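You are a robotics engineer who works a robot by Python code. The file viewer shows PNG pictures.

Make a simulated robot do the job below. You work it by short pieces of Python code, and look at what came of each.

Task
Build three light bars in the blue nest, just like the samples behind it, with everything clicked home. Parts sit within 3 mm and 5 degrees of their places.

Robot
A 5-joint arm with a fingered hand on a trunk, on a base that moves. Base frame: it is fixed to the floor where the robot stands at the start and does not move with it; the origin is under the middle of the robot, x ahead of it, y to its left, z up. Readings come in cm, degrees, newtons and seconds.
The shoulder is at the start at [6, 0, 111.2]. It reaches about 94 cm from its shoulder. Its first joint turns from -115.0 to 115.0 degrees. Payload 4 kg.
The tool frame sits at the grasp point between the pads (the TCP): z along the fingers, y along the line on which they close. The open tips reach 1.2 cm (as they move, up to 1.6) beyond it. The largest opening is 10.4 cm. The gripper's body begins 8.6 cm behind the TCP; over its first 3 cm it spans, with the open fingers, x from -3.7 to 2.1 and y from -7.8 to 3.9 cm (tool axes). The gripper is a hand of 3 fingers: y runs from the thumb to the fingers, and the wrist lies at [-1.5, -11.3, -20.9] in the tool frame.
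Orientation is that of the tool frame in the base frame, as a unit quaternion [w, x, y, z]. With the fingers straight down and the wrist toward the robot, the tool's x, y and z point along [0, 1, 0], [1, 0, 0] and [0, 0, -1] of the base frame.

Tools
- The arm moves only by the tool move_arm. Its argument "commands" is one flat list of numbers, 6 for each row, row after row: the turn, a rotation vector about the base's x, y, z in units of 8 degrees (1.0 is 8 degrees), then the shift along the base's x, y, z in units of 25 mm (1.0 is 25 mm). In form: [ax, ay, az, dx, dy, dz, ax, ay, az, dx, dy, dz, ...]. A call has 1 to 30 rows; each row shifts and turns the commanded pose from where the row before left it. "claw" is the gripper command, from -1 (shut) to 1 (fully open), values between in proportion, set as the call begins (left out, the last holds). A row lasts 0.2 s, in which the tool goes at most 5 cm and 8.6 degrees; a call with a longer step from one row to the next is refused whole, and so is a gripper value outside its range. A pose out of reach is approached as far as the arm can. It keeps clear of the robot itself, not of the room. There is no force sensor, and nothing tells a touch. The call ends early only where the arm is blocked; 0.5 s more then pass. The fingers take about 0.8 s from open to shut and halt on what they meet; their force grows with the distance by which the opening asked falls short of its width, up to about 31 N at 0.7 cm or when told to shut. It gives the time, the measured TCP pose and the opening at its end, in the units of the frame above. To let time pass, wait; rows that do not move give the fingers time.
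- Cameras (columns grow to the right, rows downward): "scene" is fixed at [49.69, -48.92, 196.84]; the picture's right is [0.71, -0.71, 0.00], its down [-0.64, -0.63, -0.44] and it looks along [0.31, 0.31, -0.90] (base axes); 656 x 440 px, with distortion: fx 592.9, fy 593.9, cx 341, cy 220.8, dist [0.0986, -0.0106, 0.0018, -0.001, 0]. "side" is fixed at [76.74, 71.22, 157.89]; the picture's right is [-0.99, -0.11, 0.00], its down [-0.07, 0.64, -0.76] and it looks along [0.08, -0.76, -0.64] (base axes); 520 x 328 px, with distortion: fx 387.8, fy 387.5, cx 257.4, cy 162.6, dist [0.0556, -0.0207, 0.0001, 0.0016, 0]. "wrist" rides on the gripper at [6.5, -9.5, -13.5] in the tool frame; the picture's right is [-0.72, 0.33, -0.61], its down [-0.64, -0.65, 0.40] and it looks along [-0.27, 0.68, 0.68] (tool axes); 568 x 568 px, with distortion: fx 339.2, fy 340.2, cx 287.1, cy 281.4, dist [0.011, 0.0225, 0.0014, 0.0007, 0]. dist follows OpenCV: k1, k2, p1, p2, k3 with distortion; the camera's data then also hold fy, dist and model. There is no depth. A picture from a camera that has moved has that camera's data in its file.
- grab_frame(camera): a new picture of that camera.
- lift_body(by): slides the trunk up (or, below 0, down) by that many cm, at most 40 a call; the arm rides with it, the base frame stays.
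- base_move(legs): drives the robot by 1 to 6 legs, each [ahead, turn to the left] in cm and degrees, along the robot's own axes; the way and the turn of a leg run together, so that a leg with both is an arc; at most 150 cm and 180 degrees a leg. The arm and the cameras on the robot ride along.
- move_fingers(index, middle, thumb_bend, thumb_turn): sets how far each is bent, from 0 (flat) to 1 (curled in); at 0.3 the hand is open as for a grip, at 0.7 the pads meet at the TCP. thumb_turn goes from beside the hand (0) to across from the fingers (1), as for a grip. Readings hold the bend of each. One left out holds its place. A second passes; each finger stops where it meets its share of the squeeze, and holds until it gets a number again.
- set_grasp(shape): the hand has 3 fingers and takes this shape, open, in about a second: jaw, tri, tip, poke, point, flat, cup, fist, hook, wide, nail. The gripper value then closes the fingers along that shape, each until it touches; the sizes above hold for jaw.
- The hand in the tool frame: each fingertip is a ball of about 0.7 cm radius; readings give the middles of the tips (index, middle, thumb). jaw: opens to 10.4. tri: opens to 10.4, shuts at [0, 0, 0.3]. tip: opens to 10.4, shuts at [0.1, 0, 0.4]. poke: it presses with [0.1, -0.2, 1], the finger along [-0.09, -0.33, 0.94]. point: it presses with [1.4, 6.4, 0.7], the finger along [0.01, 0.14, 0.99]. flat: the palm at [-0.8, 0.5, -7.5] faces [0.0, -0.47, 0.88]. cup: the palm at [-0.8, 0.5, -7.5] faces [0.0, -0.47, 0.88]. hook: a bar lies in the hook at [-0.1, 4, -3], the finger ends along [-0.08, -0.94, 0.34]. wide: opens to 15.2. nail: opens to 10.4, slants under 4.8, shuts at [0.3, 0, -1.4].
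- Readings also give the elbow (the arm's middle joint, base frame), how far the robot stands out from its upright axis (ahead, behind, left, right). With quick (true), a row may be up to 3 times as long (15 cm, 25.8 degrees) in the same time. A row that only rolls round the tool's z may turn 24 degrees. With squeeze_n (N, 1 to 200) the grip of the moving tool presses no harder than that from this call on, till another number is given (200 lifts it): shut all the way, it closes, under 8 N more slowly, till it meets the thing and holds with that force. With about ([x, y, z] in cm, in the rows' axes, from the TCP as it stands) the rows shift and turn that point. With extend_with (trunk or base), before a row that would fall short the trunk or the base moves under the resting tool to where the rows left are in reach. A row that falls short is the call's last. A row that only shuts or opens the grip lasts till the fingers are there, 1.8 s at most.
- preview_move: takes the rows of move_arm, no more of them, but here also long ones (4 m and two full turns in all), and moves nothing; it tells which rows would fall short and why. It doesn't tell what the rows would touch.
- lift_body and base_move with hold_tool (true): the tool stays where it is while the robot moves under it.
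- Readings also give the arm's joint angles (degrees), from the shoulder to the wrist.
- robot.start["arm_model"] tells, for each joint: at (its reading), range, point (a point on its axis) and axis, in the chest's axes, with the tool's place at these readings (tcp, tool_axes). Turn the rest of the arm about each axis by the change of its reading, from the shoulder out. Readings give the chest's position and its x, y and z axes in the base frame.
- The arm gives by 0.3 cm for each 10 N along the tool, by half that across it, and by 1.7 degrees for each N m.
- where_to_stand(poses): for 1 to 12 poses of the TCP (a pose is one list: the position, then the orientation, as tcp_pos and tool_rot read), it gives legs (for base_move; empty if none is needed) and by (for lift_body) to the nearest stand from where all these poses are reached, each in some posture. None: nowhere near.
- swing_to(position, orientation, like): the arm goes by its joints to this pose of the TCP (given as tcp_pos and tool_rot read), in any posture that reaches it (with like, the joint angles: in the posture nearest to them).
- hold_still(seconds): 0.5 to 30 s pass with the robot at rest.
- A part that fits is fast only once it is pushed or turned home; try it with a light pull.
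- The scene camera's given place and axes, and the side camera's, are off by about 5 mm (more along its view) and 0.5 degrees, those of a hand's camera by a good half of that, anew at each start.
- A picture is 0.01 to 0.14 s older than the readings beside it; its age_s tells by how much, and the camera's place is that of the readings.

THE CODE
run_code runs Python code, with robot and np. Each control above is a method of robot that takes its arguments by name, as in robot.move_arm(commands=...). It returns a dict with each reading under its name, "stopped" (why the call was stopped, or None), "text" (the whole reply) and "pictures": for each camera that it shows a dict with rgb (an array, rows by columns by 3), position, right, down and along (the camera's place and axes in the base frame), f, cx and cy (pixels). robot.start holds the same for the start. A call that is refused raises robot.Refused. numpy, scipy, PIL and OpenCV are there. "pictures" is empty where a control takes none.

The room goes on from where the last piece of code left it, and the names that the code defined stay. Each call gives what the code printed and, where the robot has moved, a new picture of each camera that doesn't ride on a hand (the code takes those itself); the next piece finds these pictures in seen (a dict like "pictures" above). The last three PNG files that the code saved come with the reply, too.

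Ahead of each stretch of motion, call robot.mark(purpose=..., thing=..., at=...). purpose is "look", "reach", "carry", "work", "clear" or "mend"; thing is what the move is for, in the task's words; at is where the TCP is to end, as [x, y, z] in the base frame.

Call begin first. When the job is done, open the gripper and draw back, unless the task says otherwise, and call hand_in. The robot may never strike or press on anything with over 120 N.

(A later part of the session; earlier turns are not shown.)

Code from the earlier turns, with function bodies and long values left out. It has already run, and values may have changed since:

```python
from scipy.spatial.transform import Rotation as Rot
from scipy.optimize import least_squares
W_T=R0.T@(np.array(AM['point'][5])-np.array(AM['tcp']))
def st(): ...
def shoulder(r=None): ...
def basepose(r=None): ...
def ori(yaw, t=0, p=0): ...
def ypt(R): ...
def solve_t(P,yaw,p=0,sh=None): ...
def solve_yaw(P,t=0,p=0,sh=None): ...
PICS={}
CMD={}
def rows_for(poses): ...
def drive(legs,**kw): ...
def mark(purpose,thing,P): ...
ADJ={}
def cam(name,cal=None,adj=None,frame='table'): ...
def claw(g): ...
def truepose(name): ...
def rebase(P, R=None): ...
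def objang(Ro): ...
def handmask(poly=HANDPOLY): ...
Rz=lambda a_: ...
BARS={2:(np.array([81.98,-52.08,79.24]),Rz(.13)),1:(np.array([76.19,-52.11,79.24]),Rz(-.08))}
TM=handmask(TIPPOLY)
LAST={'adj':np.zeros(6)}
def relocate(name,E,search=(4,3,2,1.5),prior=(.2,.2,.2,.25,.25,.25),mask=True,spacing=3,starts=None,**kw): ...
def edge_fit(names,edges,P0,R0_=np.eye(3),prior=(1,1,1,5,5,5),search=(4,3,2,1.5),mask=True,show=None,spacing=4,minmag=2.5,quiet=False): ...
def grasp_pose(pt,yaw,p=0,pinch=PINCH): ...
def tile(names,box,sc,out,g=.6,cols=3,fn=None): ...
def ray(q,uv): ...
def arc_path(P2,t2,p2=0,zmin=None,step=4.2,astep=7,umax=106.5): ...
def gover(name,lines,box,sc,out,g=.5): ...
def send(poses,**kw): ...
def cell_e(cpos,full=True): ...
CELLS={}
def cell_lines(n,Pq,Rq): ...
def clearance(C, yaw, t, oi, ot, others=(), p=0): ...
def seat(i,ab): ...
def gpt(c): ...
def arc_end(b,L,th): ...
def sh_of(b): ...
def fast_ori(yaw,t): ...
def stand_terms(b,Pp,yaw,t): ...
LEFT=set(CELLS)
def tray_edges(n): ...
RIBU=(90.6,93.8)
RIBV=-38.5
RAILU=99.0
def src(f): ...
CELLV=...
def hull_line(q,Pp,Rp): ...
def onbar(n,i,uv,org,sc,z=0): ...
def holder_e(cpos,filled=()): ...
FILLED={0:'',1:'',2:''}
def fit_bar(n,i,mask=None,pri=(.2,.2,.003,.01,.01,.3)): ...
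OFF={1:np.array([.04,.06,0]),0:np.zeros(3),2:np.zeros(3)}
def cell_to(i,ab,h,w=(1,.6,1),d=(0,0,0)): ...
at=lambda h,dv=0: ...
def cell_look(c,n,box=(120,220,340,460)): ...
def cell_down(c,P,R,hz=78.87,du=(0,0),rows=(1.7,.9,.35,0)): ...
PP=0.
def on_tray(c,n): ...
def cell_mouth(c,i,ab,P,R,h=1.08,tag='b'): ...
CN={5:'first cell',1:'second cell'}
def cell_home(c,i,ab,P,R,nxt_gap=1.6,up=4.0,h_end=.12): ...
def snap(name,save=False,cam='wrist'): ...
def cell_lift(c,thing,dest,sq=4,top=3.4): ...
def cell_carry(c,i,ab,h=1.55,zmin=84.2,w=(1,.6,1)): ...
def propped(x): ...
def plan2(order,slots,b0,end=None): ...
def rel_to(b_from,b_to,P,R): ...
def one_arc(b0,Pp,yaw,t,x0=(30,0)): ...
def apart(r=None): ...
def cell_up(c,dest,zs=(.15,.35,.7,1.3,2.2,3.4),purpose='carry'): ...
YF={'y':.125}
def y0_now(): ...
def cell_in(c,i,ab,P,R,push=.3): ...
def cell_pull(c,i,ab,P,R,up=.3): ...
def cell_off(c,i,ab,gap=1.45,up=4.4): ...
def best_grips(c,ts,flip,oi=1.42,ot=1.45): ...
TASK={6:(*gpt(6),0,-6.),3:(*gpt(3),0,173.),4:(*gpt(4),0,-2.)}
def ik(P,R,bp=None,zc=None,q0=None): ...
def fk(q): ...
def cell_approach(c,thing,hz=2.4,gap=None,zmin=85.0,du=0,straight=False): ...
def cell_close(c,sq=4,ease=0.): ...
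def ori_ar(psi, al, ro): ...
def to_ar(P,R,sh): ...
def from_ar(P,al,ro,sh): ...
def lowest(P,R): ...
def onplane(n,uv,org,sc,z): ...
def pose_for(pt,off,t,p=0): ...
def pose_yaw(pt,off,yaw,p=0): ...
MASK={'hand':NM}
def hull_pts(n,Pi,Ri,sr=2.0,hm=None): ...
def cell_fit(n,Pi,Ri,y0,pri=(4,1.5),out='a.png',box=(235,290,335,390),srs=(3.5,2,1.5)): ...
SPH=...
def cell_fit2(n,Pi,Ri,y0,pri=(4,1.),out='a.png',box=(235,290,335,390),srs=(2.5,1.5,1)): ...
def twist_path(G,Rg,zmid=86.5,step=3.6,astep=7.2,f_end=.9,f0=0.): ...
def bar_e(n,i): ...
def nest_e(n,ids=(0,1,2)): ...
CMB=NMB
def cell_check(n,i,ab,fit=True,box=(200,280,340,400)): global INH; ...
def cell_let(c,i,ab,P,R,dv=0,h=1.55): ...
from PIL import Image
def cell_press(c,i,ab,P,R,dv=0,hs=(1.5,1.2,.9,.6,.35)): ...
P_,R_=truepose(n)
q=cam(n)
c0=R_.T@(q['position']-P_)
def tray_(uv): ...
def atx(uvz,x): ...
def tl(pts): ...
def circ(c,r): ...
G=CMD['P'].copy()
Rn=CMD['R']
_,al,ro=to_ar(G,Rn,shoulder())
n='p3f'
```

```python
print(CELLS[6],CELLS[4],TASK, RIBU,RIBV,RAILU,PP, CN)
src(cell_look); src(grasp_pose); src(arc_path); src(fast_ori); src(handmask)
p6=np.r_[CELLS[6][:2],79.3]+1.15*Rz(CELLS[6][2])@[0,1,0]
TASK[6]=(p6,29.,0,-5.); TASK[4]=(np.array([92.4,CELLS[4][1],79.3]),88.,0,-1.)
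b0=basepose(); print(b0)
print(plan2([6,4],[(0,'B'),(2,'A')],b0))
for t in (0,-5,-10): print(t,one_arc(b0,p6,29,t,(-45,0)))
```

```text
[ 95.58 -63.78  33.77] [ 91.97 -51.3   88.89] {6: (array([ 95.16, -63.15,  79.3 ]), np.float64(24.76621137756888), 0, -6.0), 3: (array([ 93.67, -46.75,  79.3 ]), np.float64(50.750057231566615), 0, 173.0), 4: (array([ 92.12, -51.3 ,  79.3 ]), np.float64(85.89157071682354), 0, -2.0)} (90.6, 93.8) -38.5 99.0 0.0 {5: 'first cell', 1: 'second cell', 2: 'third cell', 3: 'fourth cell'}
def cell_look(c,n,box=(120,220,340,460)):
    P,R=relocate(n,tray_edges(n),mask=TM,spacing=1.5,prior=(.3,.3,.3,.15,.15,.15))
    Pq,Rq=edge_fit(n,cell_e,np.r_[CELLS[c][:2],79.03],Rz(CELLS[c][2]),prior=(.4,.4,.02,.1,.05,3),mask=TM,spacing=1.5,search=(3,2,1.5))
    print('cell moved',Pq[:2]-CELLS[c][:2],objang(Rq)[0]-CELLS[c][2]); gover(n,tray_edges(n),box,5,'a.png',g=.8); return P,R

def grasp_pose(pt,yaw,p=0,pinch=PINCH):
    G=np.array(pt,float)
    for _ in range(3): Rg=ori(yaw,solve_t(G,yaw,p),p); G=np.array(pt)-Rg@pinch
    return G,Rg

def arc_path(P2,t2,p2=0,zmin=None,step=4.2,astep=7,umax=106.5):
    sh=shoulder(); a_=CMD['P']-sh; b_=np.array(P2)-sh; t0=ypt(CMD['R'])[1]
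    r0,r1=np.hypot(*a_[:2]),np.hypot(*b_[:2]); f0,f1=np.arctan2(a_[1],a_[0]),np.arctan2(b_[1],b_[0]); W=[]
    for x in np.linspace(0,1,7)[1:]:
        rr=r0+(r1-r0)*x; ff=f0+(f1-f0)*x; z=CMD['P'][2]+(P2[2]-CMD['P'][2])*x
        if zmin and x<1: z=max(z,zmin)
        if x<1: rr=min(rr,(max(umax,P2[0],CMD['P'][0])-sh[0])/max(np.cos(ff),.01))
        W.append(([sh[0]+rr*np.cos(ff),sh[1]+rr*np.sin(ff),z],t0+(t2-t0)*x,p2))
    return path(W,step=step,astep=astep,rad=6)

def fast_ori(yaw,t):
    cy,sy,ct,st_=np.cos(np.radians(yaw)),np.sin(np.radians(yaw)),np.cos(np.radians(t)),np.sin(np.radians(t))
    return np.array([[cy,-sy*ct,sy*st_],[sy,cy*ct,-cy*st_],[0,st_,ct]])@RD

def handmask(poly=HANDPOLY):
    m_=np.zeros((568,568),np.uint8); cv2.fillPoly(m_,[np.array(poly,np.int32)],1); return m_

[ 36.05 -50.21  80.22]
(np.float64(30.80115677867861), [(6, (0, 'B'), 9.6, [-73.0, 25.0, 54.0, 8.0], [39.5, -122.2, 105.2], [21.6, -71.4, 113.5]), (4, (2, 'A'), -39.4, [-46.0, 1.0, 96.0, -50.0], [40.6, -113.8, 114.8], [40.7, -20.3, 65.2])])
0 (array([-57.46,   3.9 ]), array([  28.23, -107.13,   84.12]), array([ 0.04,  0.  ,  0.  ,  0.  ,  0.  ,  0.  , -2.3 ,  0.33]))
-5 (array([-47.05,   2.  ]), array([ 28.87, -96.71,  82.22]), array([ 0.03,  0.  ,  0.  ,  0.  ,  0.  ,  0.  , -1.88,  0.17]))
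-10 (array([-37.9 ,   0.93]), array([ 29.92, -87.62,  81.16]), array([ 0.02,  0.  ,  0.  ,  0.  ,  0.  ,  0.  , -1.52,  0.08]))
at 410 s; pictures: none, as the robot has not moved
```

```python
def plan3(b0,stops,x0,wl=40,wh=10):
    # stops: list of (P,yaw,index of t variable,dt); x = [t vars..., L,h per stop]
    nt=max(s[2] for s in stops)+1
    def f(x,full=False):
        b=b0; res=[]; out=[]
        for k_,(Pp,yw,it,tw) in enumerate(stops):
            L,h=x[nt+2*k_:nt+2*k_+2]; 
            for fr in (.33,.66): res.append(max(0,arc_end(b,L*fr,h*fr)[0]-41)*3)
            b=arc_end(b,L,h); res+=stand_terms(b,Pp,yw,x[it])+[L/wl,h/wh,x[it]/tw]; out.append((round(L,1),round(h,1),b.round(1).tolist(),round(x[it],1)))
        return out if full else np.array(res)
    o=least_squares(f,x0); return o.cost,f(o.x,True)
s0=seat(0,'B')+[0,1.15,.3]; s2=seat(2,'A')+[0,-.4,.3]
stops=[(p6,29.,0,4),(s0,-4.,0,4),(TASK[4][0],88.,1,12),(s2,-1.,1,99)]
c_,o_=plan3(b0,stops,[0,-35,-50,15,35,0,-50,0,90,-20]); print(c_); [print(x) for x in o_]
```

```text
34.178008675832764
(np.float64(-65.0), np.float64(13.0), [32.4, -115.0, 93.3], np.float64(4.5))
(np.float64(50.2), np.float64(3.9), [27.8, -65.0, 97.2], np.float64(4.5))
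(np.float64(-55.5), np.float64(13.8), [41.3, -118.7, 111.0], np.float64(-35.0))
(np.float64(95.8), np.float64(-42.1), [41.4, -25.1, 68.9], np.float64(-35.0))
at 410 s; pictures: none, as the robot has not moved
```

```python
CN[6]='fifth cell'; CN[4]='sixth cell'
b1=arc_end(b0,-52,14); print(b1, solve_t(p6,29,0,sh_of(b1)))
mark('reach',CN[6],p6+[0,0,-1.3]); r=drive([(-52,14)])
MP=MASK['pt']; G,Rg=pose_yaw(p6+[0,0,2.6],MP,29.); print(G,ypt(Rg))
ps=twist_path(G+[0,0,1.2],Rg,zmid=85.5,f_end=.85)+[(G+[0,0,.3],Rg),(G,Rg)]
def tester_clear(P,R):
    S_=np.r_[SPH[:9],[np.r_[W_T,5.],np.r_[W_T*.6,4.5]]]; C_=P+S_[:,:3]@R.T
    return (np.hypot(np.maximum(97.7-C_[:,0],0),np.maximum(C_[:,1]+73.3,0))-S_[:,3]).min()
for p,R_ in ps: print(p.round(1),ypt(R_).round(0),'low',round(lowest(p,R_),1),'tester',round(tester_clear(p,R_),1))
print(robot.preview_move(commands=rows_for(ps))['text'])
```

```text
[  33.54 -102.02   94.22] -1.4069063541892215
t=412.6 P=[ 66.99 -93.28  84.14] ypt=[-166.8   -5.9   -0.8] err=[0. 0. 0.] gap=0.0 base=[  33.57 -101.53   94.45] zc=111.17 stop=None
[ 95.09 -63.15  80.66] [29.   -1.87  0.  ]
[ 67.7 -92.6  84.4] [-164.   -7.    1.] low 84.8 tester 14.0
[ 68.9 -91.3  84.8] [-158.  -10.    4.] low 85.0 tester 13.7
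[ 69.9 -90.2  85.2] [-151.  -12.    7.] low 85.2 tester 13.6
[ 70.8 -89.2  85.5] [-145.  -14.   11.] low 85.4 tester 13.0
[ 71.7 -88.2  85.8] [-138.  -15.   15.] low 85.4 tester 12.2
[ 72.6 -87.3  86. ] [-131.  -16.   18.] low 85.5 tester 11.5
[ 73.4 -86.5  86.1] [-124.  -16.   22.] low 85.4 tester 10.9
[ 74.1 -85.6  86.1] [-116.  -15.   26.] low 85.2 tester 10.4
[ 74.9 -84.8  86. ] [-109.  -14.   29.] low 85.0 tester 10.0
[ 75.6 -84.1  85.9] [-102.  -12.   32.] low 84.8 tester 9.7
[ 76.3 -83.3  85.9] [-96. -10.  34.] low 84.7 tester 9.5
[ 77.  -82.6  85.8] [-89.  -8.  35.] low 84.5 tester 9.5
[ 77.7 -81.8  85.8] [-82.  -6.  36.] low 84.4 tester 9.5
[ 78.3 -81.1  85.7] [-76.  -3.  37.] low 84.4 tester 9.6
[ 79.  -80.4  85.7] [-69.  -0.  37.] low 84.3 tester 9.9
[ 79.7 -79.7  85.6] [-63.   2.  36.] low 84.3 tester 10.2
[ 80.3 -79.   85.6] [-56.   5.  35.] low 84.3 tester 10.6
[ 81.  -78.3  85.5] [-49.   7.  34.] low 84.4 tester 10.7
[ 81.7 -77.5  85.4] [-42.   9.  32.] low 84.4 tester 9.5
[ 82.4 -76.8  85.4] [-36.  10.  29.] low 84.5 tester 8.5
[ 83.  -76.1  85.3] [-29.  11.  26.] low 84.6 tester 7.5
[ 83.8 -75.3  85.3] [-22.  12.  23.] low 84.7 tester 6.6
[ 84.5 -74.5  85.2] [-15.  12.  20.] low 84.8 tester 5.7
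[ 85.3 -73.7  85.2] [-8. 11. 17.] low 84.9 tester 5.0
[ 86.  -72.8  85.1] [-1. 10. 13.] low 84.9 tester 4.4
[ 86.9 -71.9  85. ] [ 5.  8. 10.] low 84.9 tester 3.9
[ 87.8 -71.   85. ] [12.  6.  7.] low 84.9 tester 4.0
[ 88.8 -69.9  84.9] [18.  3.  4.] low 84.9 tester 4.1
[ 90.  -68.6  84.4] [24.  0.  1.] low 84.6 tester 4.8
[ 91.8 -66.7  83.6] [28. -2.  0.] low 83.8 tester 6.3
[ 94.1 -64.2  82.4] [29. -2.  0.] low 82.7 tester 6.3
[ 95.1 -63.2  81.9] [29. -2.  0.] low 82.1 tester 6.0
[ 95.1 -63.2  81. ] [29. -2.  0.] low 81.2 tester 6.0
[ 95.1 -63.2  80.7] [29. -2.  0.] low 80.9 tester 6.0
Traceback (most recent call last):
  File "code296", line 10, in <module>
    print(robot.preview_move(commands=rows_for(ps))['text'])
          ~~~~~~~~~~~~~~~~~~^^^^^^^^^^^^^^^^^^^^^^^
Refused: commands must be a list of 6 to 180 entries
at 413 s; pictures: scene, side
```

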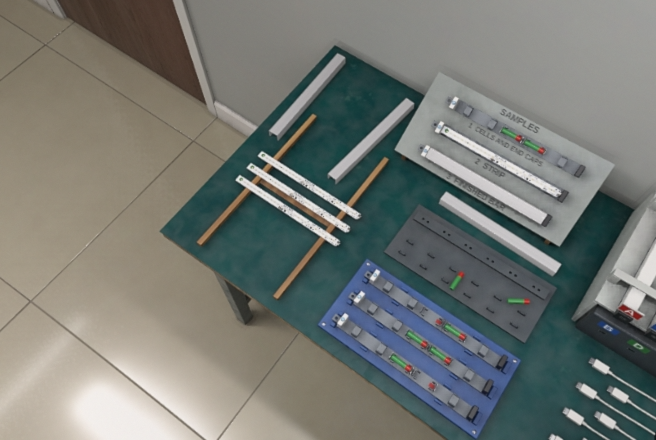

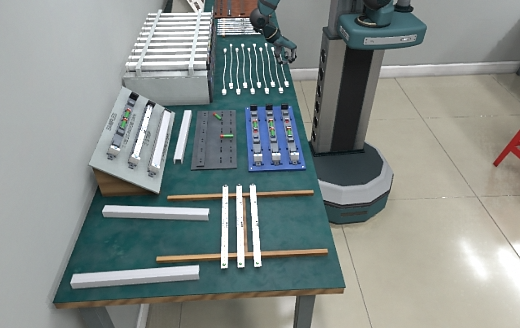

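```python
def twist_path(G,Rg,zmid=86.5,step=3.6,astep=7.2,f_end=.9,f0=0.,bow=(0,0,0)):
    sh=shoulder(); P0=CMD['P']; _,a0,r0=to_ar(P0,CMD['R'],sh); _,a1,r1=to_ar(G,Rg,sh)
    def at(x):
        k_=np.clip((x-f0)/(f_end-f0),0,1); k_=.5*k_+.5*(3*k_*k_-2*k_**3); p=P0+(G-P0)*x+np.array(bow)*np.sin(np.pi*x); p[2]+=(zmid-.5*(P0[2]+G[2]))*min(1,np.sin(np.pi*x)*1.6); return p,from_ar(p,a0+(a1-a0)*k_,r0+(r1-r0)*k_,sh)
    xs=np.linspace(0,1,201); D=[at(x) for x in xs]
    Rs=Rot.from_matrix([d[1] for d in D]); ds=np.maximum(np.linalg.norm(np.diff([d[0] for d in D],axis=0),axis=1)/step,np.degrees((Rs[1:]*Rs[:-1].inv()).magnitude())/astep)
    S=np.r_[0,np.cumsum(ds)]; n_=int(np.ceil(S[-1]))+1; w=np.ones(n_); w[0]=.5; w[-1]=.45; ss=np.cumsum(w)/w.sum()*S[-1]
    return [at(x) for x in np.interp(ss,S,xs)]
def rowmax(ps):
    a=np.array(rows_for(ps)).reshape(-1,6); return (np.linalg.norm(a[:,:3],axis=1).max()*8).round(2),(np.linalg.norm(a[:,3:],axis=1).max()*2.5).round(2)
ps=twist_path(G+[0,0,.8],Rg,zmid=85.5,f_end=.88,astep=8.4,bow=(-2.5,2.5,0))+[(G,Rg)]
print(len(ps),rowmax(ps),min(tester_clear(*p) for p in ps),[round(lowest(*p),1) for p in ps])
pv=robot.preview_move(commands=rows_for(ps))['text']; print(pv); assert pv.startswith('every')
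r=send(ps,claw=claw(1.9),squeeze_n=5); print(r['fingertips'],r['joint angles']); snap('b6a')
LAST['adj']=np.zeros(6); TM_old=TM
P,R=relocate('b6a',tray_edges('b6a'),mask=CMB|TM,spacing=1.5,prior=(.3,.3,.3,.15,.15,.15))
Pq,Rq=edge_fit('b6a',cell_e,np.r_[CELLS[6][:2],79.03],Rz(CELLS[6][2]),prior=(.4,.4,.02,.1,.05,3),mask=CMB,spacing=1.5,search=(3,2,1.5))
print('cell',Pq,objang(Rq),'pt - goal',P+R@MP-p6); gover('b6a',tray_edges('b6a'),(120,220,340,460),5,'a.png',g=.8)
```

```text
29 (np.float64(8.14), np.float64(3.49)) 6.014387079394199 [np.float64(84.8), np.float64(85.1), np.float64(85.3), np.float64(85.5), np.float64(85.6), np.float64(85.6), np.float64(85.4), np.float64(85.1), np.float64(84.9), np.float64(84.7), np.float64(84.5), np.float64(84.4), np.float64(84.3), np.float64(84.3), np.float64(84.3), np.float64(84.3), np.float64(84.4), np.float64(84.4), np.float64(84.5), np.float64(84.6), np.float64(84.7), np.float64(84.8), np.float64(84.8), np.float64(84.8), np.float64(84.3), np.float64(83.5), np.float64(82.3), np.float64(81.7), np.float64(80.9)]
every row is in reach
fingertips at the last pose, as now bent (base frame): [[103.9, -46.1, 82.0], [104.3, -47.4, 86.4], [103.3, -46.8, 82.1]]
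t=418.9 P=[ 94.96 -63.15  80.42] ypt=[29.  -1.7  0.2] err=[-0.12  0.   -0.24] gap=1.95 base=[  33.58 -101.54   94.46] zc=111.17 stop=None
[[0.3, 1.71, -1.38], [-0.93, -0.24, -4.7], [0.21, -1.78, -1.45]] [67.7, 60.6, 0.0, 75.9, 0.0, 6.6, -3.0]
reloc [-0.06 -0.11  0.02 -0.13 -0.05 -0.02] score [18.3 18.3 18.3]
fit [ 95.57 -63.79  79.03] angles [34.86 -0.    0.  ] n 22 med 0.12 sd [0.03 0.02 0.02 0.1  0.05 1.21]
cell [ 95.57 -63.79  79.03] [34.86 -0.    0.  ] pt - goal [-0.17 -0.04  2.36]
at 419 s; pictures: scene, side, a.png
```

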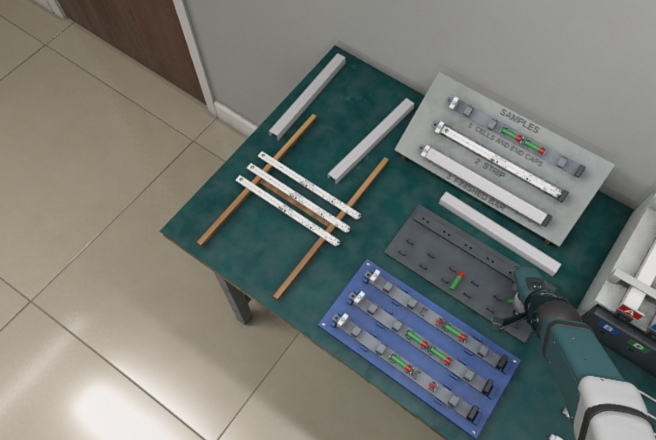

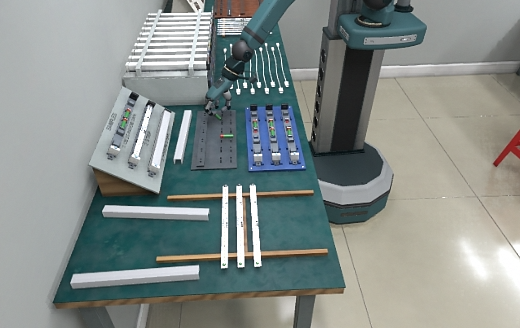

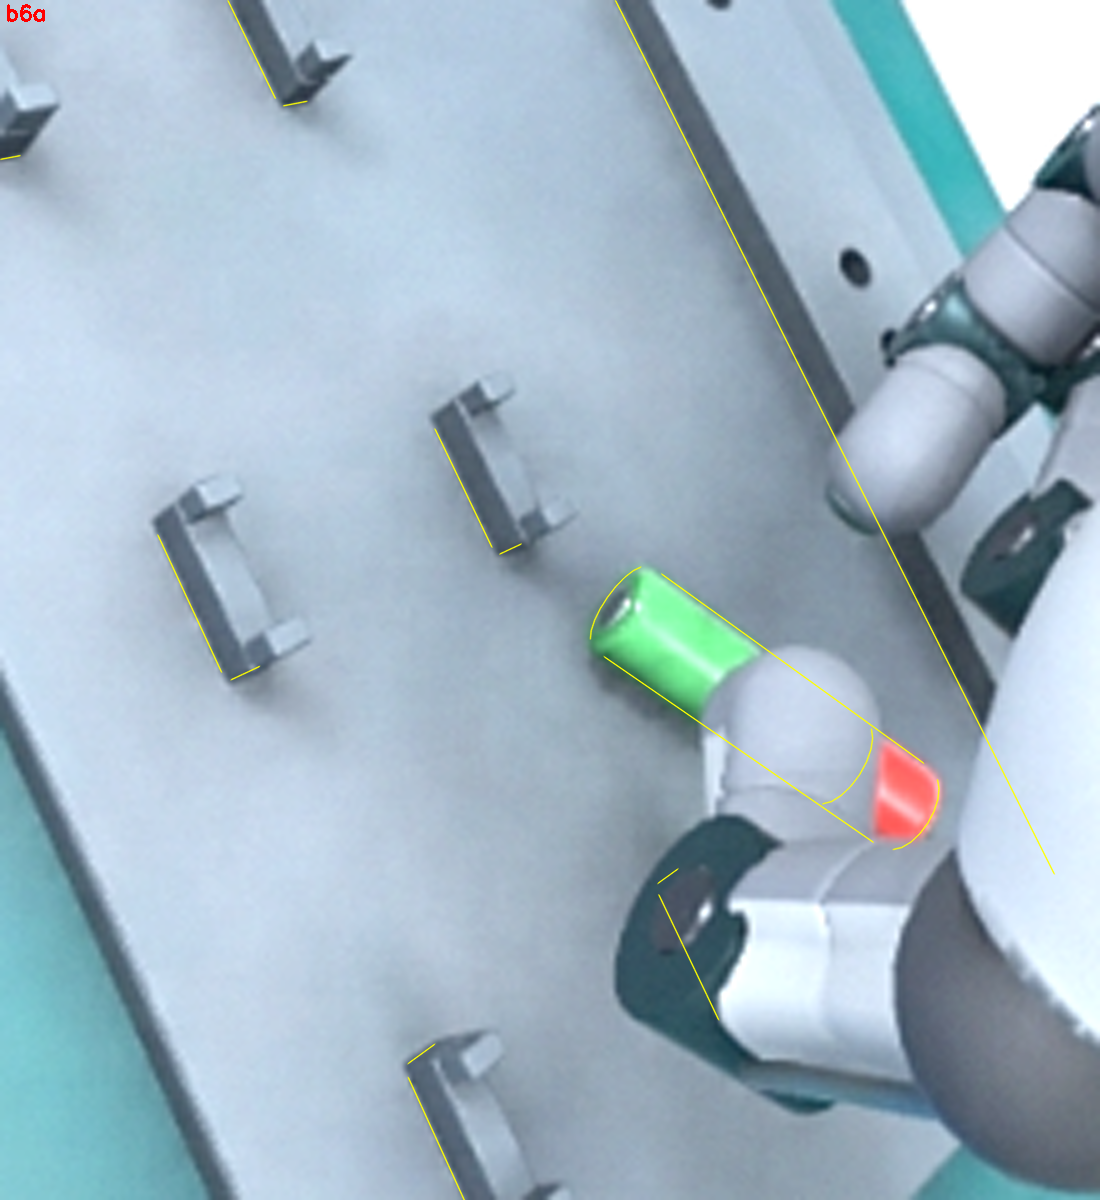

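```python
CELLS[6]=np.array([95.57,-63.79,34.3]); p6=np.r_[CELLS[6][:2],78.92]+Rz(CELLS[6][2])@[.08,1.02,0]
rebase(P,R); G,Rg=pose_yaw(p6,MP,30.,.5); print(G,ypt(Rg)); t_=ypt(Rg)[1]
ps=[(G+[0,0,z_],ori(solve_yaw(G+[0,0,z_],t_,.5),t_,.5)) for z_ in (2.0,1.1,.45,0)]
r=send(ps); print(r['fingertips']); n='b6b'; snap(n)
LEFT.discard(6); P,R=relocate(n,tray_edges(n),mask=CMB|TM,spacing=1.5,prior=(.3,.3,.3,.1,.1,.1),starts=[LAST['adj'],np.zeros(6)]); LEFT.add(6)
Pq,Rq=edge_fit(n,cell_e,np.r_[CELLS[6][:2],79.03],Rz(CELLS[6][2]),prior=(.4,.4,.02,.1,.05,3),mask=MASK['hand'],spacing=1.5,search=(4,3,2,1.5))
print('TCP',P,'lag',P-CMD['P'],'cell in tool',R.T@(Pq-P)); gover(n,tray_edges(n),(200,250,350,430),6,'a.png',g=.8)
```

```text
[ 95.21 -63.25  77.69] [30.   -2.61  0.5 ]
t=419.9 P=[ 95.23 -63.25  77.93] ypt=[30.  -2.6  0.6] err=[ 0.01 -0.    0.24] gap=1.97 base=[  33.55 -101.55   94.47] zc=111.18 stop=None
[[0.3, 1.71, -1.38], [-0.93, -0.24, -4.7], [0.33, -1.73, -1.47]]
reloc [-0.04 -0.1  -0.08 -0.1  -0.03 -0.09] score [18.1 18.1]
fit [ 95.56 -63.84  79.03] angles [34.24  0.   -0.  ] n 57 med 0.08 sd [0.02 0.01 0.02 0.1  0.05 0.3 ]
TCP [ 95.26 -63.33  77.84] lag [ 0.05 -0.08  0.15] cell in tool [-0.65 -0.01 -1.16]
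at 420 s; pictures: scene, side, a.png
```

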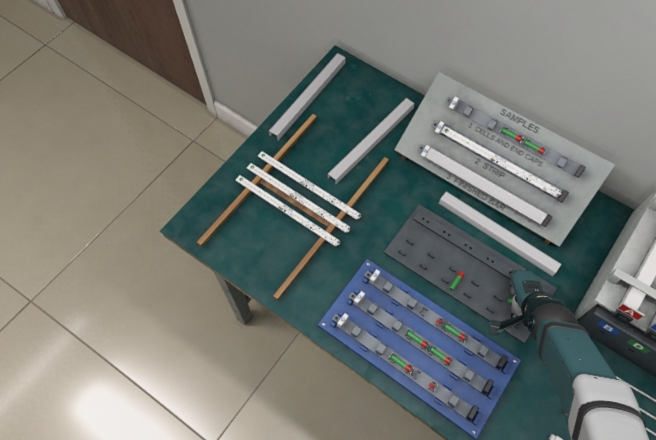

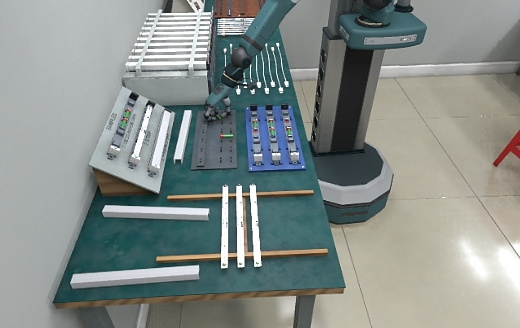

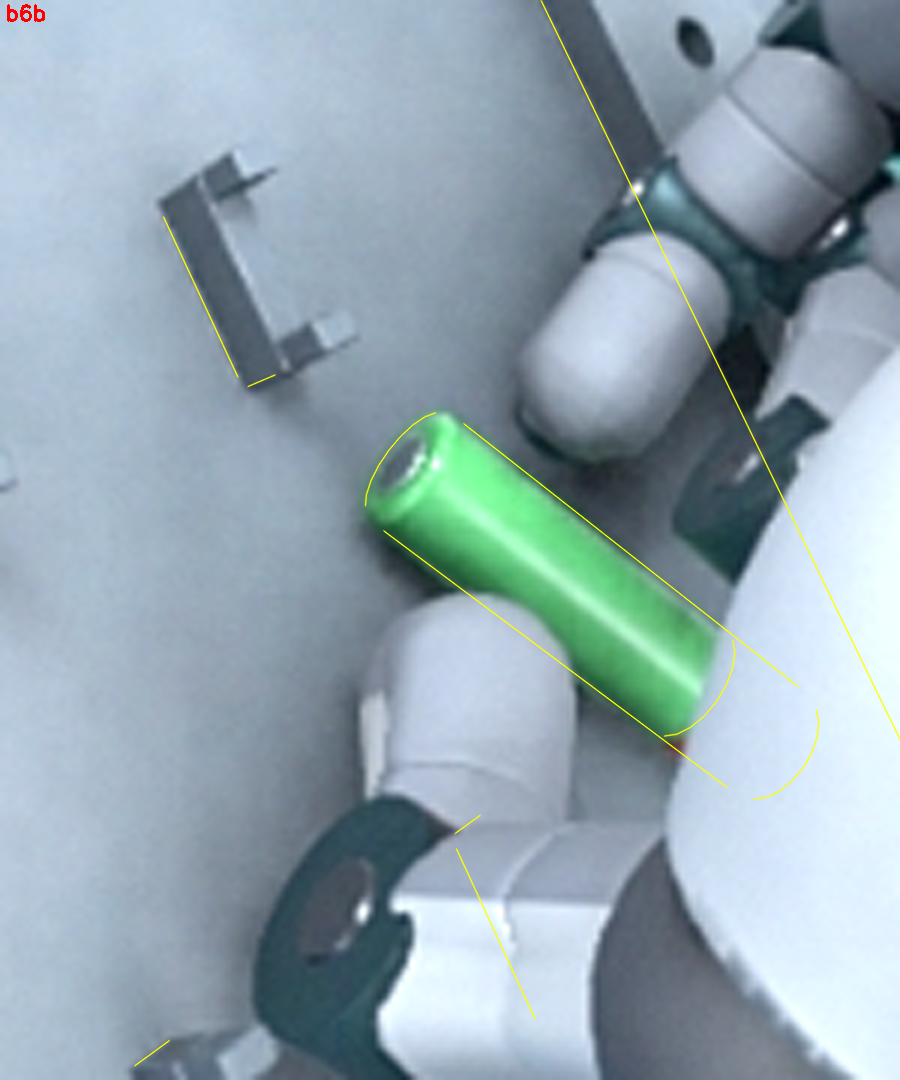

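```python
G,Rg=CMD['P'].copy(),CMD['R']
r=send([(G,Rg)]*3,claw=-1,squeeze_n=5); print(r['fingertips'],apart()); snap('b6g')
INH=(R.T@(Pq-P),R.T@Rq)
if 1.8<apart()<2.45:
    r=cell_up(6,seat(0,'B'),zs=(.3,.8,1.6,2.4,3.0)); LEFT.discard(6)
    ADJ['b6h']=LAST['adj'].copy(); INH=cell_fit2('b6h',*INH,-.04,out='b.png',box=(240,290,340,400))
```

```text
t=421.0 P=[ 95.27 -63.25  77.91] ypt=[30.  -2.6  0.3] err=[ 0.05 -0.    0.22] gap=0.87 base=[  33.56 -101.54   94.47] zc=111.17 stop=None
[[0.41, 0.94, -1.59], [-0.8, -0.23, -4.75], [0.31, -1.39, -1.61]] 2.33
t=422.4 P=[ 95.25 -63.22  80.8 ] ypt=[30.  -2.4  0.5] err=[0.04 0.03 0.11] gap=0.64 base=[  33.58 -101.55   94.46] zc=111.17 stop=None
[[0.43, 0.88, -1.44], [-0.79, -0.28, -5.38], [0.19, -1.35, -1.52]] apart 2.23
n 82 med 0.18 pinch pt [ 0.37 -0.04 -1.1  -1.49  0.2 ] centre in hand [-0.58  0.01 -1.05] world [ 95.58 -63.75  81.81] [32.77  0.27  0.01] tool [29.92 -2.58  0.5 ]
at 422 s; pictures: scene, side, a.png, b.png
```

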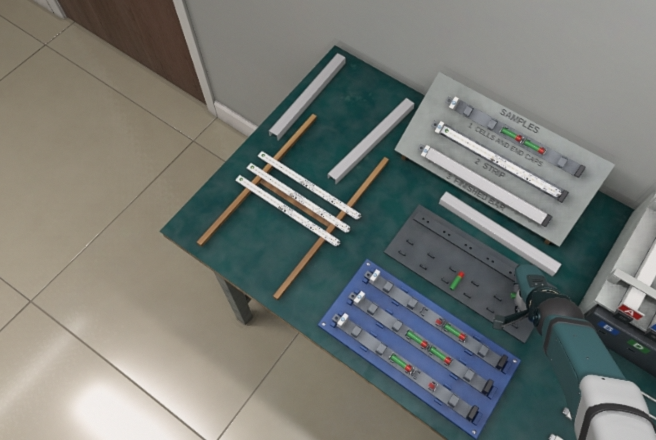

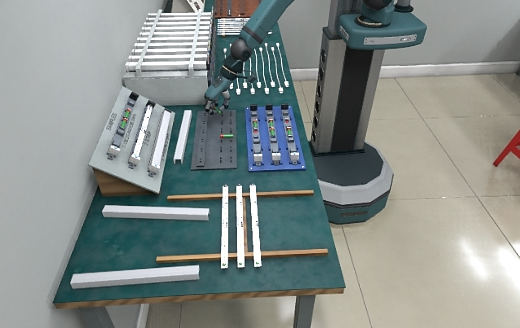

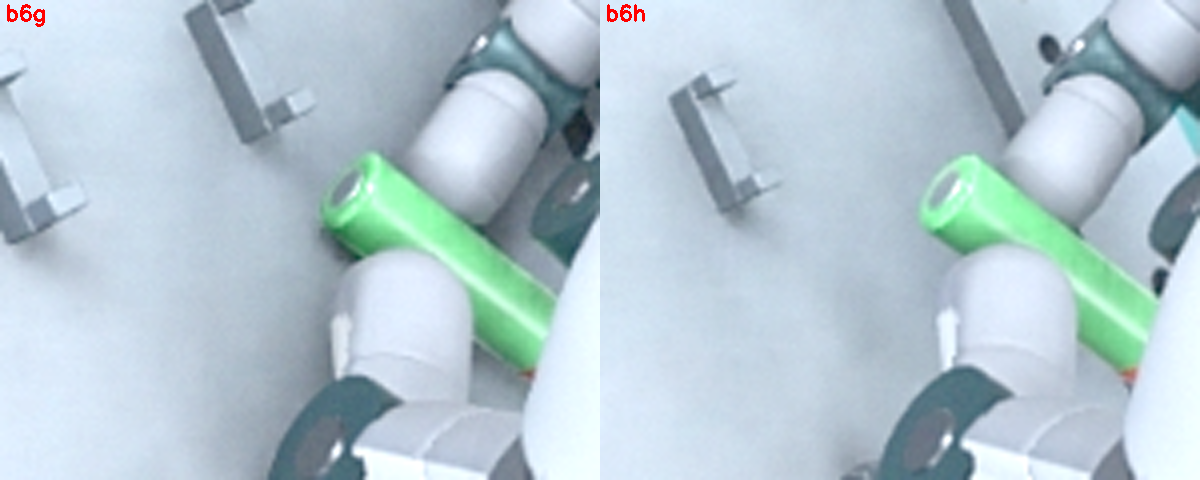

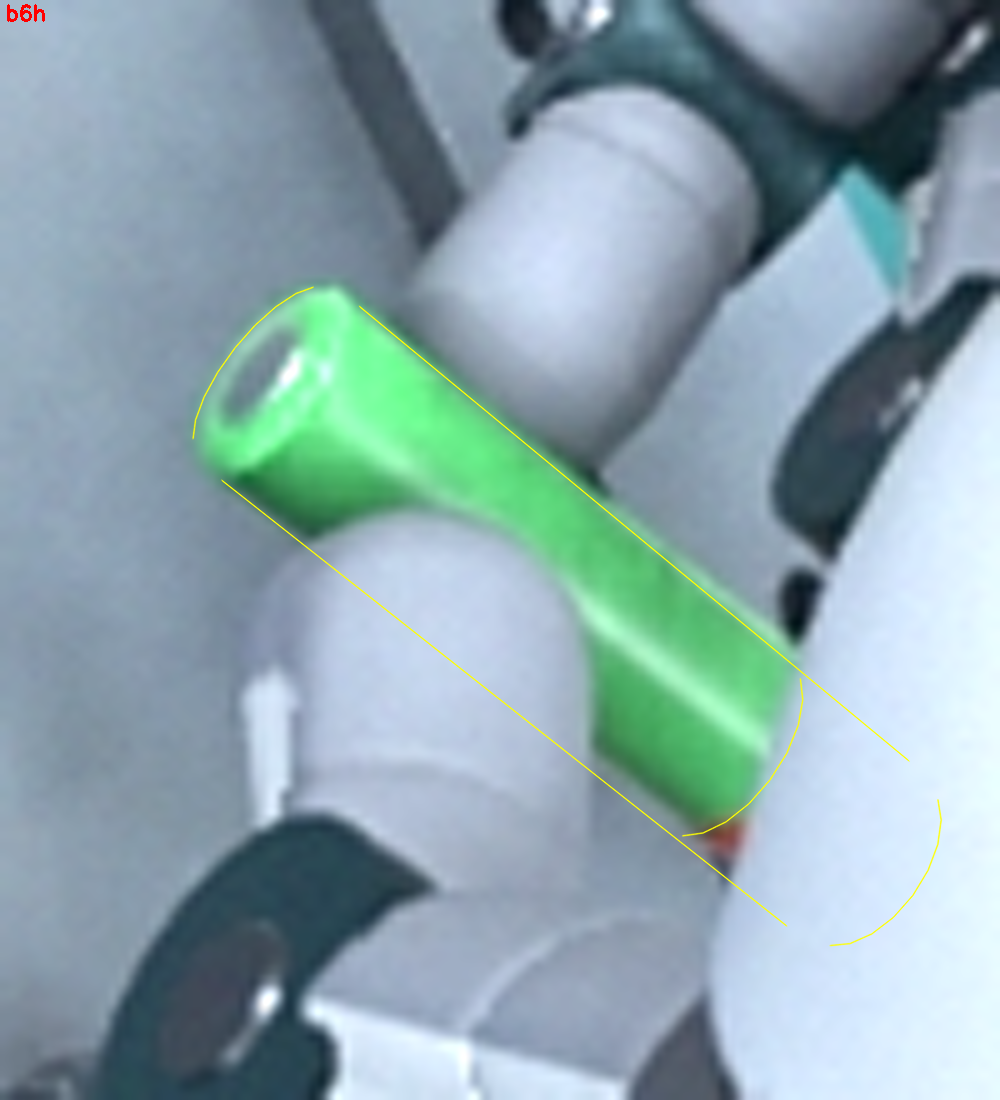

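```python
n='b6g'; P,R=relocate(n,tray_edges(n),mask=CMB,spacing=1.5,prior=(.3,.3,.3,.1,.1,.1),starts=[LAST['adj'],np.zeros(6)])
Pq,Rq=edge_fit(n,cell_e,np.r_[95.56,-63.84,79.03],Rz(34),prior=(.4,.4,.02,.1,.05,3),mask=MASK['hand'],spacing=1,search=(4,3,2,1.5))
print('TCP',P,'cell in tool',R.T@(Pq-P), 'axis',R.T@Rq[:,1])
b0=basepose()
stops=[(s0,-3.,0,1e3),(TASK[4][0],88.,1,12),(s2,-1.,1,99)]
for L,h in ((40,0),(42,4),(44,6),(44,10)):
    b1=arc_end(b0,L,h); print(L,h,b1,solve_t(s0,-3,0,sh_of(b1)))
```

```text
reloc [-0.05 -0.11 -0.08 -0.11  0.02 -0.11] score [17.2 17.2]
fit [ 95.72 -63.96  79.02] angles [35.49  0.   -0.  ] n 69 med 0.14 sd [0.02 0.01 0.02 0.1  0.05 0.29]
TCP [ 95.31 -63.32  77.83] cell in tool [-0.81  0.03 -1.16] axis [ 0.99 -0.1  -0.04]
40 0 [ 30.46 -61.67  94.46] 0.6908476255936644
42 4 [ 28.85 -59.82  98.46] -0.8943135075638109
44 6 [ 27.86 -57.94 100.46] -2.4661284819430804
44 10 [ 26.35 -58.2  104.46] -1.9837762145424804
at 422 s; pictures: none, as the robot has not moved
```

```python
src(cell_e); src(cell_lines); print(CELLV[:,1].min(),CELLV[:,1].max())
P1,R1=truepose('b6h'); P2,R2=truepose('b6g')
D_={'b6g':(Pq,Rq),'b6h':(P1+R1@INH[0],R1@INH[1])}
tile(['b6g','b6h'],(250,305,330,385),9,'a.png',cols=2,g=1.3,fn=lambda k:cell_lines(k,*D_[k]))
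```

```text
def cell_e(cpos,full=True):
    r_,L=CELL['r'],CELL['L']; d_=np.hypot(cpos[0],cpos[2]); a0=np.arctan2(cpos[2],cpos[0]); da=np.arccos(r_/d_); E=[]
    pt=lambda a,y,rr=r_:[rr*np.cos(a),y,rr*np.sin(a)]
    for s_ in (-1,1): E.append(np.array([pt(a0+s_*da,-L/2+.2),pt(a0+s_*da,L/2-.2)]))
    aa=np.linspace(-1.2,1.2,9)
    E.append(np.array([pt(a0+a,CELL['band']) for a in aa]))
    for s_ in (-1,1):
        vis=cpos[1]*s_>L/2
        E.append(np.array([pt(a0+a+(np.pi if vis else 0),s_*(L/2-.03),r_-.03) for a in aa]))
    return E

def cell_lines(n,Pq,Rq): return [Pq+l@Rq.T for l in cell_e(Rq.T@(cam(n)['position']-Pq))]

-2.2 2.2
at 422 s; pictures: a.png
```

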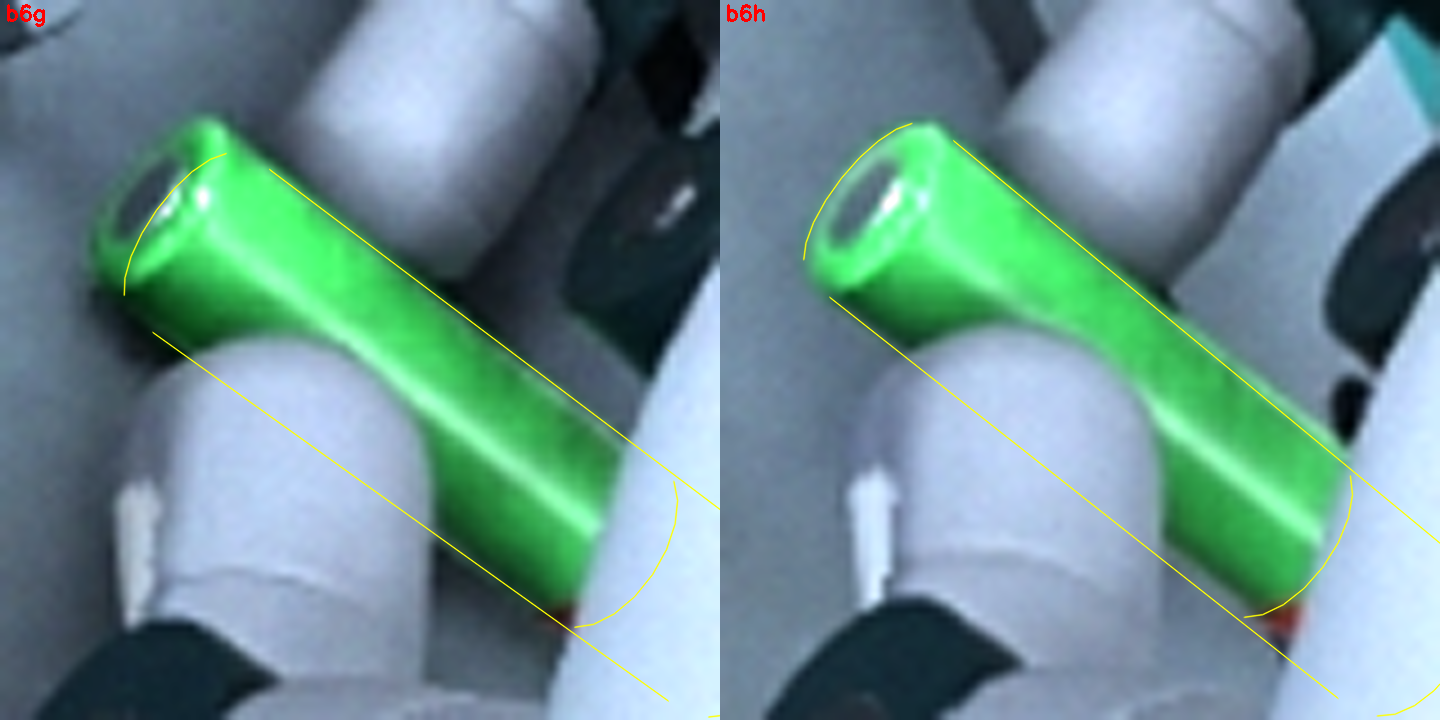

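```python
YF['y']=-.08; INH=cell_fit2('b6h',*INH,-.08,out=None)
r=drive([(42,4)]); print(r['fingertips'],apart()); snap('s_e'); ADJ['s_e']=LAST['adj'].copy()
INH=cell_fit2('s_e',*INH,-.08,out='b.png',box=(240,290,340,400))
Image.fromarray(PICS['s_e']['rgb']).resize((1136,1136),Image.LANCZOS).save('a.png')
```

```text
n 82 med 0.2 pinch pt [ 0.32 -0.08 -1.15  0.1   0.16] centre in hand [-0.56 -0.03 -1.1 ] world [ 95.54 -63.75  81.86] [32.87  0.42  0.01] tool [29.92 -2.58  0.5 ]
t=425.1 P=[ 87.63 -16.86  80.78] ypt=[34.2 -2.4  0.5] err=[0. 0. 0.] gap=0.64 base=[ 28.85 -59.78  98.67] zc=111.17 stop=None
[[0.43, 0.88, -1.44], [-0.79, -0.28, -5.38], [0.19, -1.35, -1.52]] 2.23
n 84 med 0.18 pinch pt [ 0.29 -0.08 -1.18  1.18 -0.  ] centre in hand [-0.56 -0.02 -1.13] world [ 87.88 -17.4   81.86] [38.21  0.38  0.01] tool [34.08 -2.61  0.5 ]
at 425 s; pictures: scene, side, b.png, a.png
```

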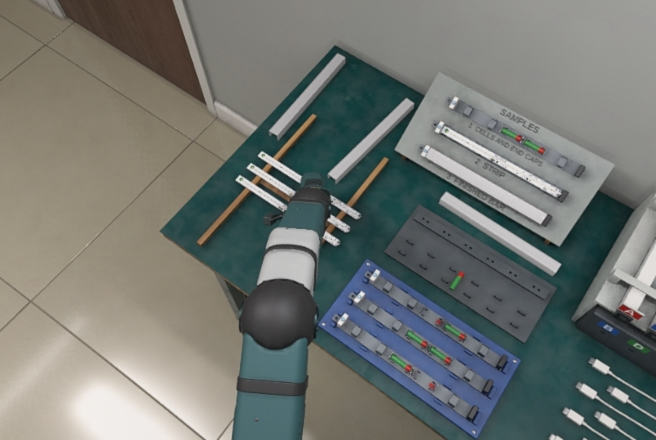

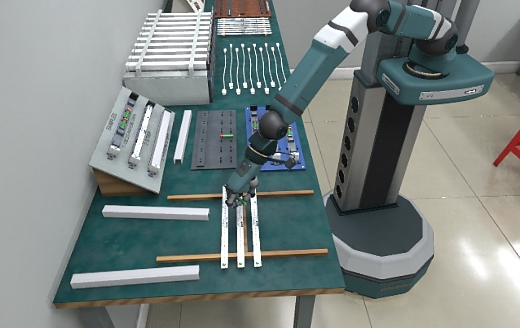

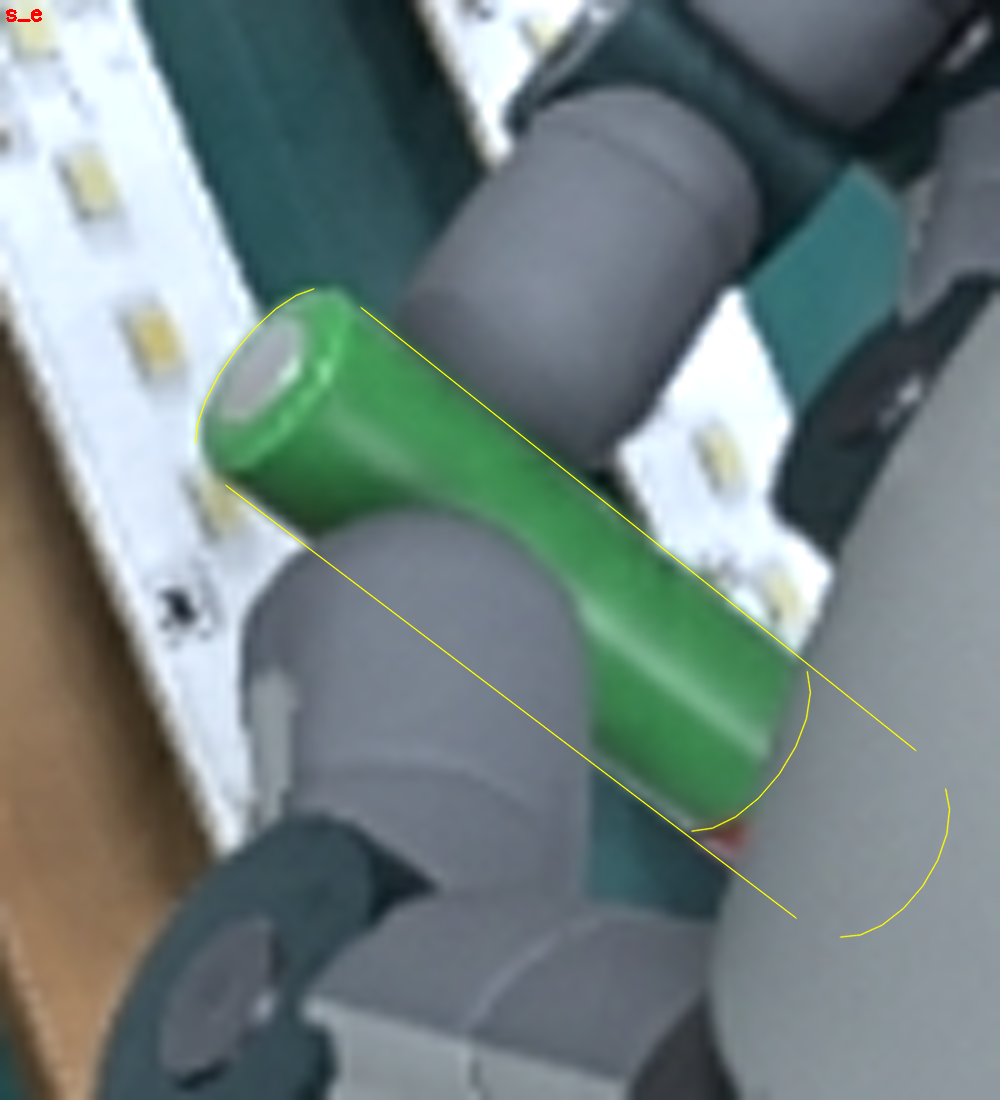

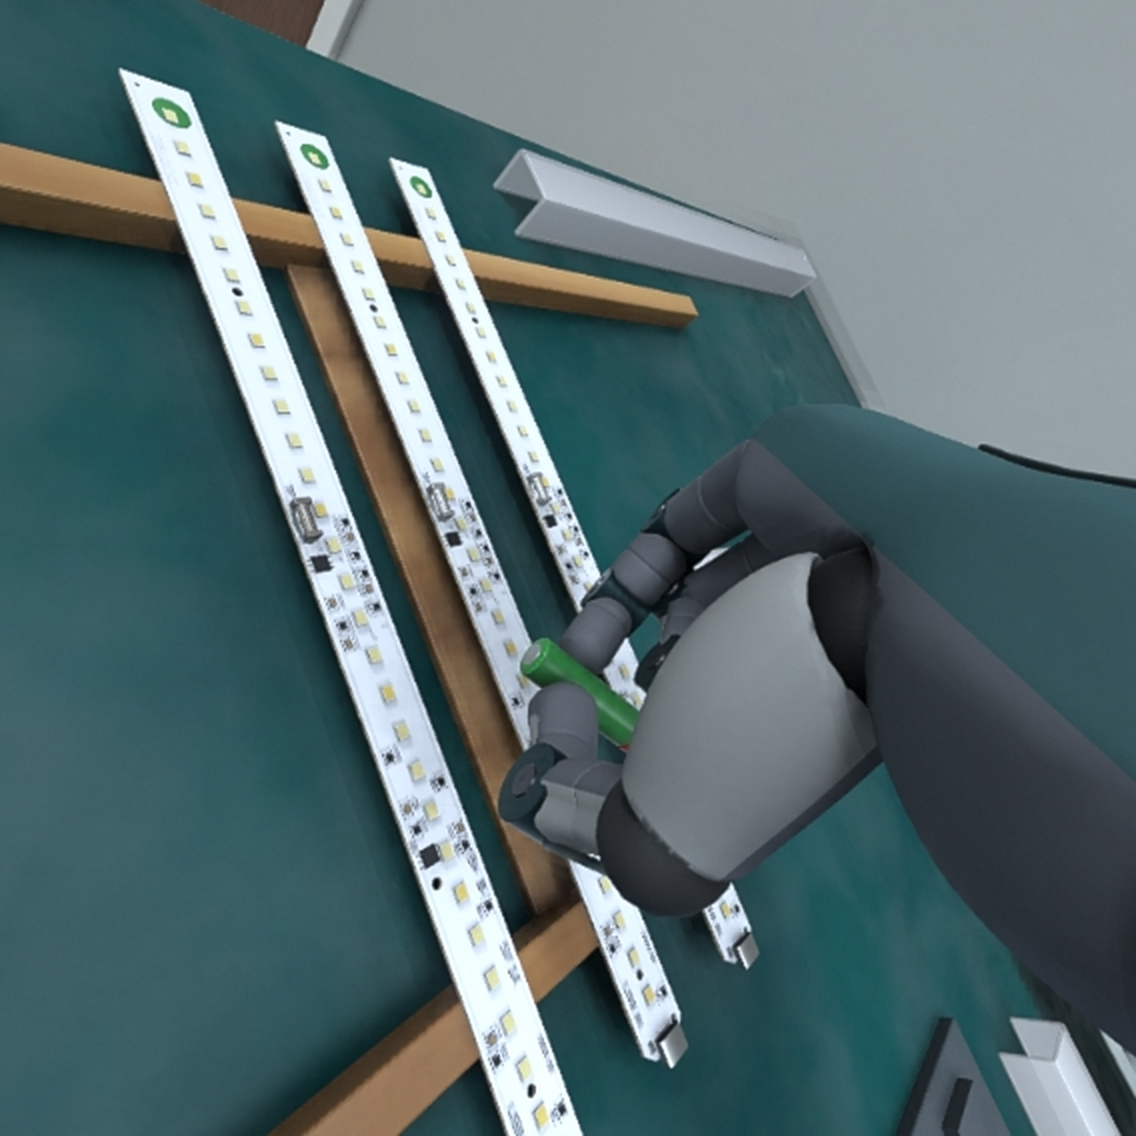

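```python
LAST['adj']=np.zeros(6)
mark('carry',CN[6],seat(0,'B')+[0,.5,-1.1]); P,R=cell_carry(6,0,'B',h=1.6,zmin=83.3)
```

```text
left over [ 1.52 -0.37  1.05] tool [-3.05 -1.45  0.19]
t=429.0 P=[ 70.42 -55.95  80.44] ypt=[-3.1 -1.4  0.3] err=[-0.08  0.25  0.04] gap=0.53 base=[ 28.84 -59.75  98.65] zc=111.17 stop=None
15 [[0.42, 0.83, -1.35], [-0.75, -0.34, -5.4], [0.19, -1.35, -1.52]]
reloc [-0.11 -0.19  0.04 -0.2  -0.05 -0.09] score [22.2 22.2 18.7 19.9 22.2]
n 80 med 0.13 pinch pt [ 0.3  -0.08 -1.07 -1.59 -0.21] centre in hand [-0.56 -0.04 -1.02] world [ 70.3  -56.72  81.46] [-0.62  1.2  -0.29] tool [-3.17 -1.57  0.25]
cell - seat [-0.16  0.01  1.52] [-0.62  1.2  -0.29]
at 429 s; pictures: scene, side, a.png
```

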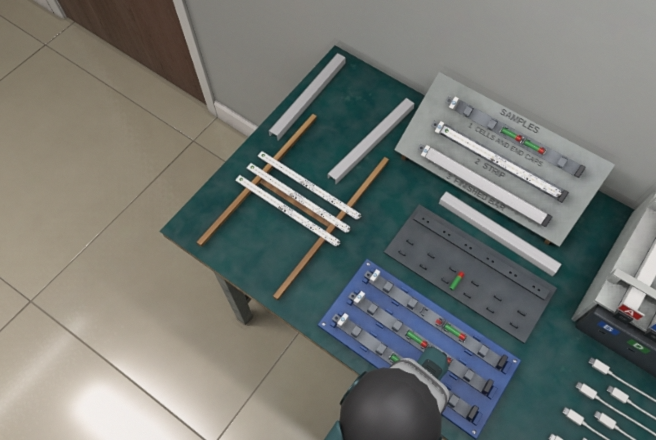

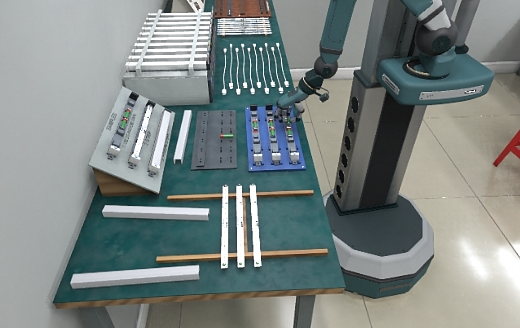

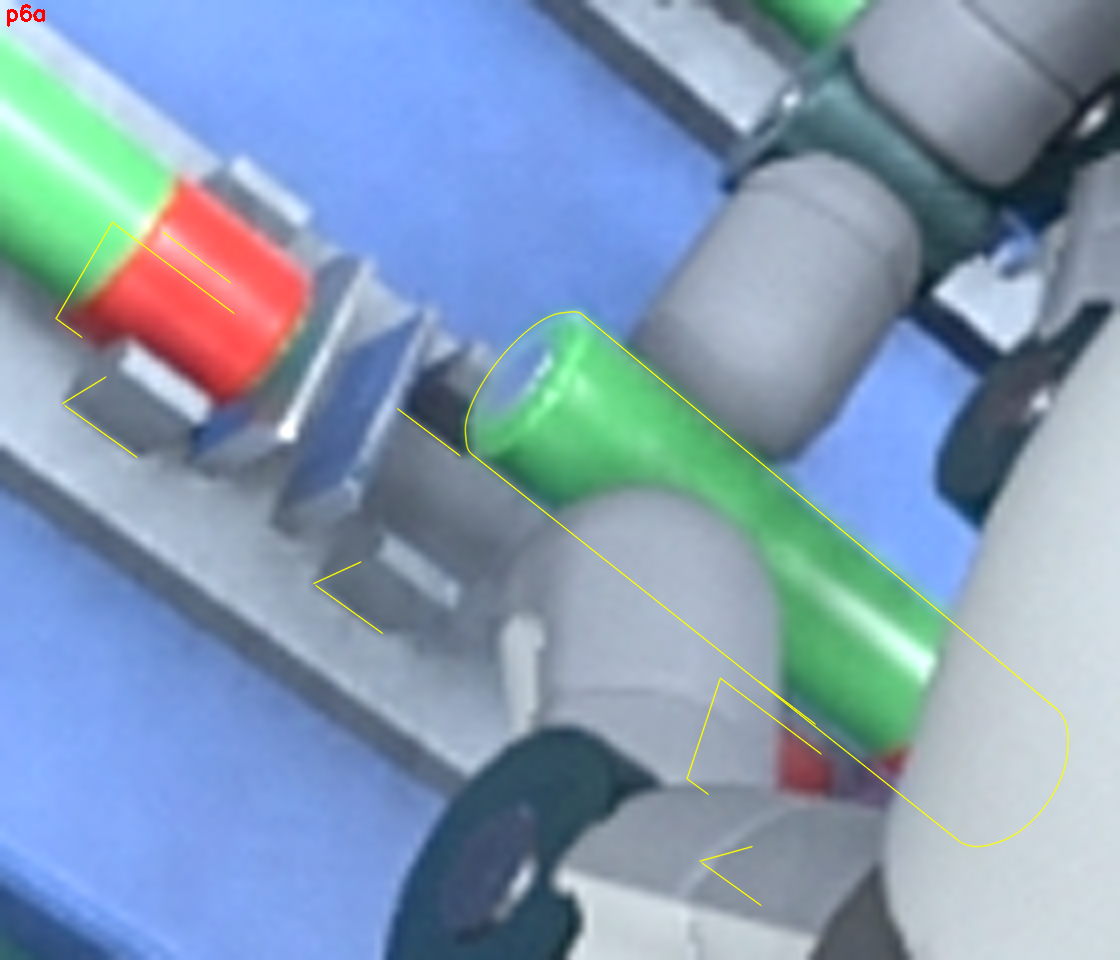

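```python
P,R=cell_mouth(6,0,'B',P,R,h=1.1); print(st()['fingertips'])
```

```text
left over [ 0.65 -0.16  0.44] tool [-2.07 -2.13  0.36]
t=429.7 P=[ 70.6  -56.08  80.04] ypt=[-2.2 -2.   0.5] err=[0.04 0.13 0.04] gap=0.53 base=[ 28.85 -59.75  98.65] zc=111.17 stop=None
reloc [-0.11 -0.14  0.   -0.33 -0.08 -0.1 ] score [22.1 21.9 22.1 22.1]
n 69 med 0.1 pinch pt [ 0.29 -0.08 -1.06 -0.08 -0.26] centre in hand [-0.57 -0.04 -1.02] world [ 70.48 -56.74  81.08] [ 0.23  0.18 -0.12] tool [-2.23 -2.34  0.38]
cell - seat [ 0.02 -0.01  1.13] [ 0.23  0.18 -0.12]
[[0.42, 0.83, -1.35], [-0.75, -0.34, -5.4], [0.19, -1.35, -1.52]]
at 430 s; pictures: scene, side, a.png
```

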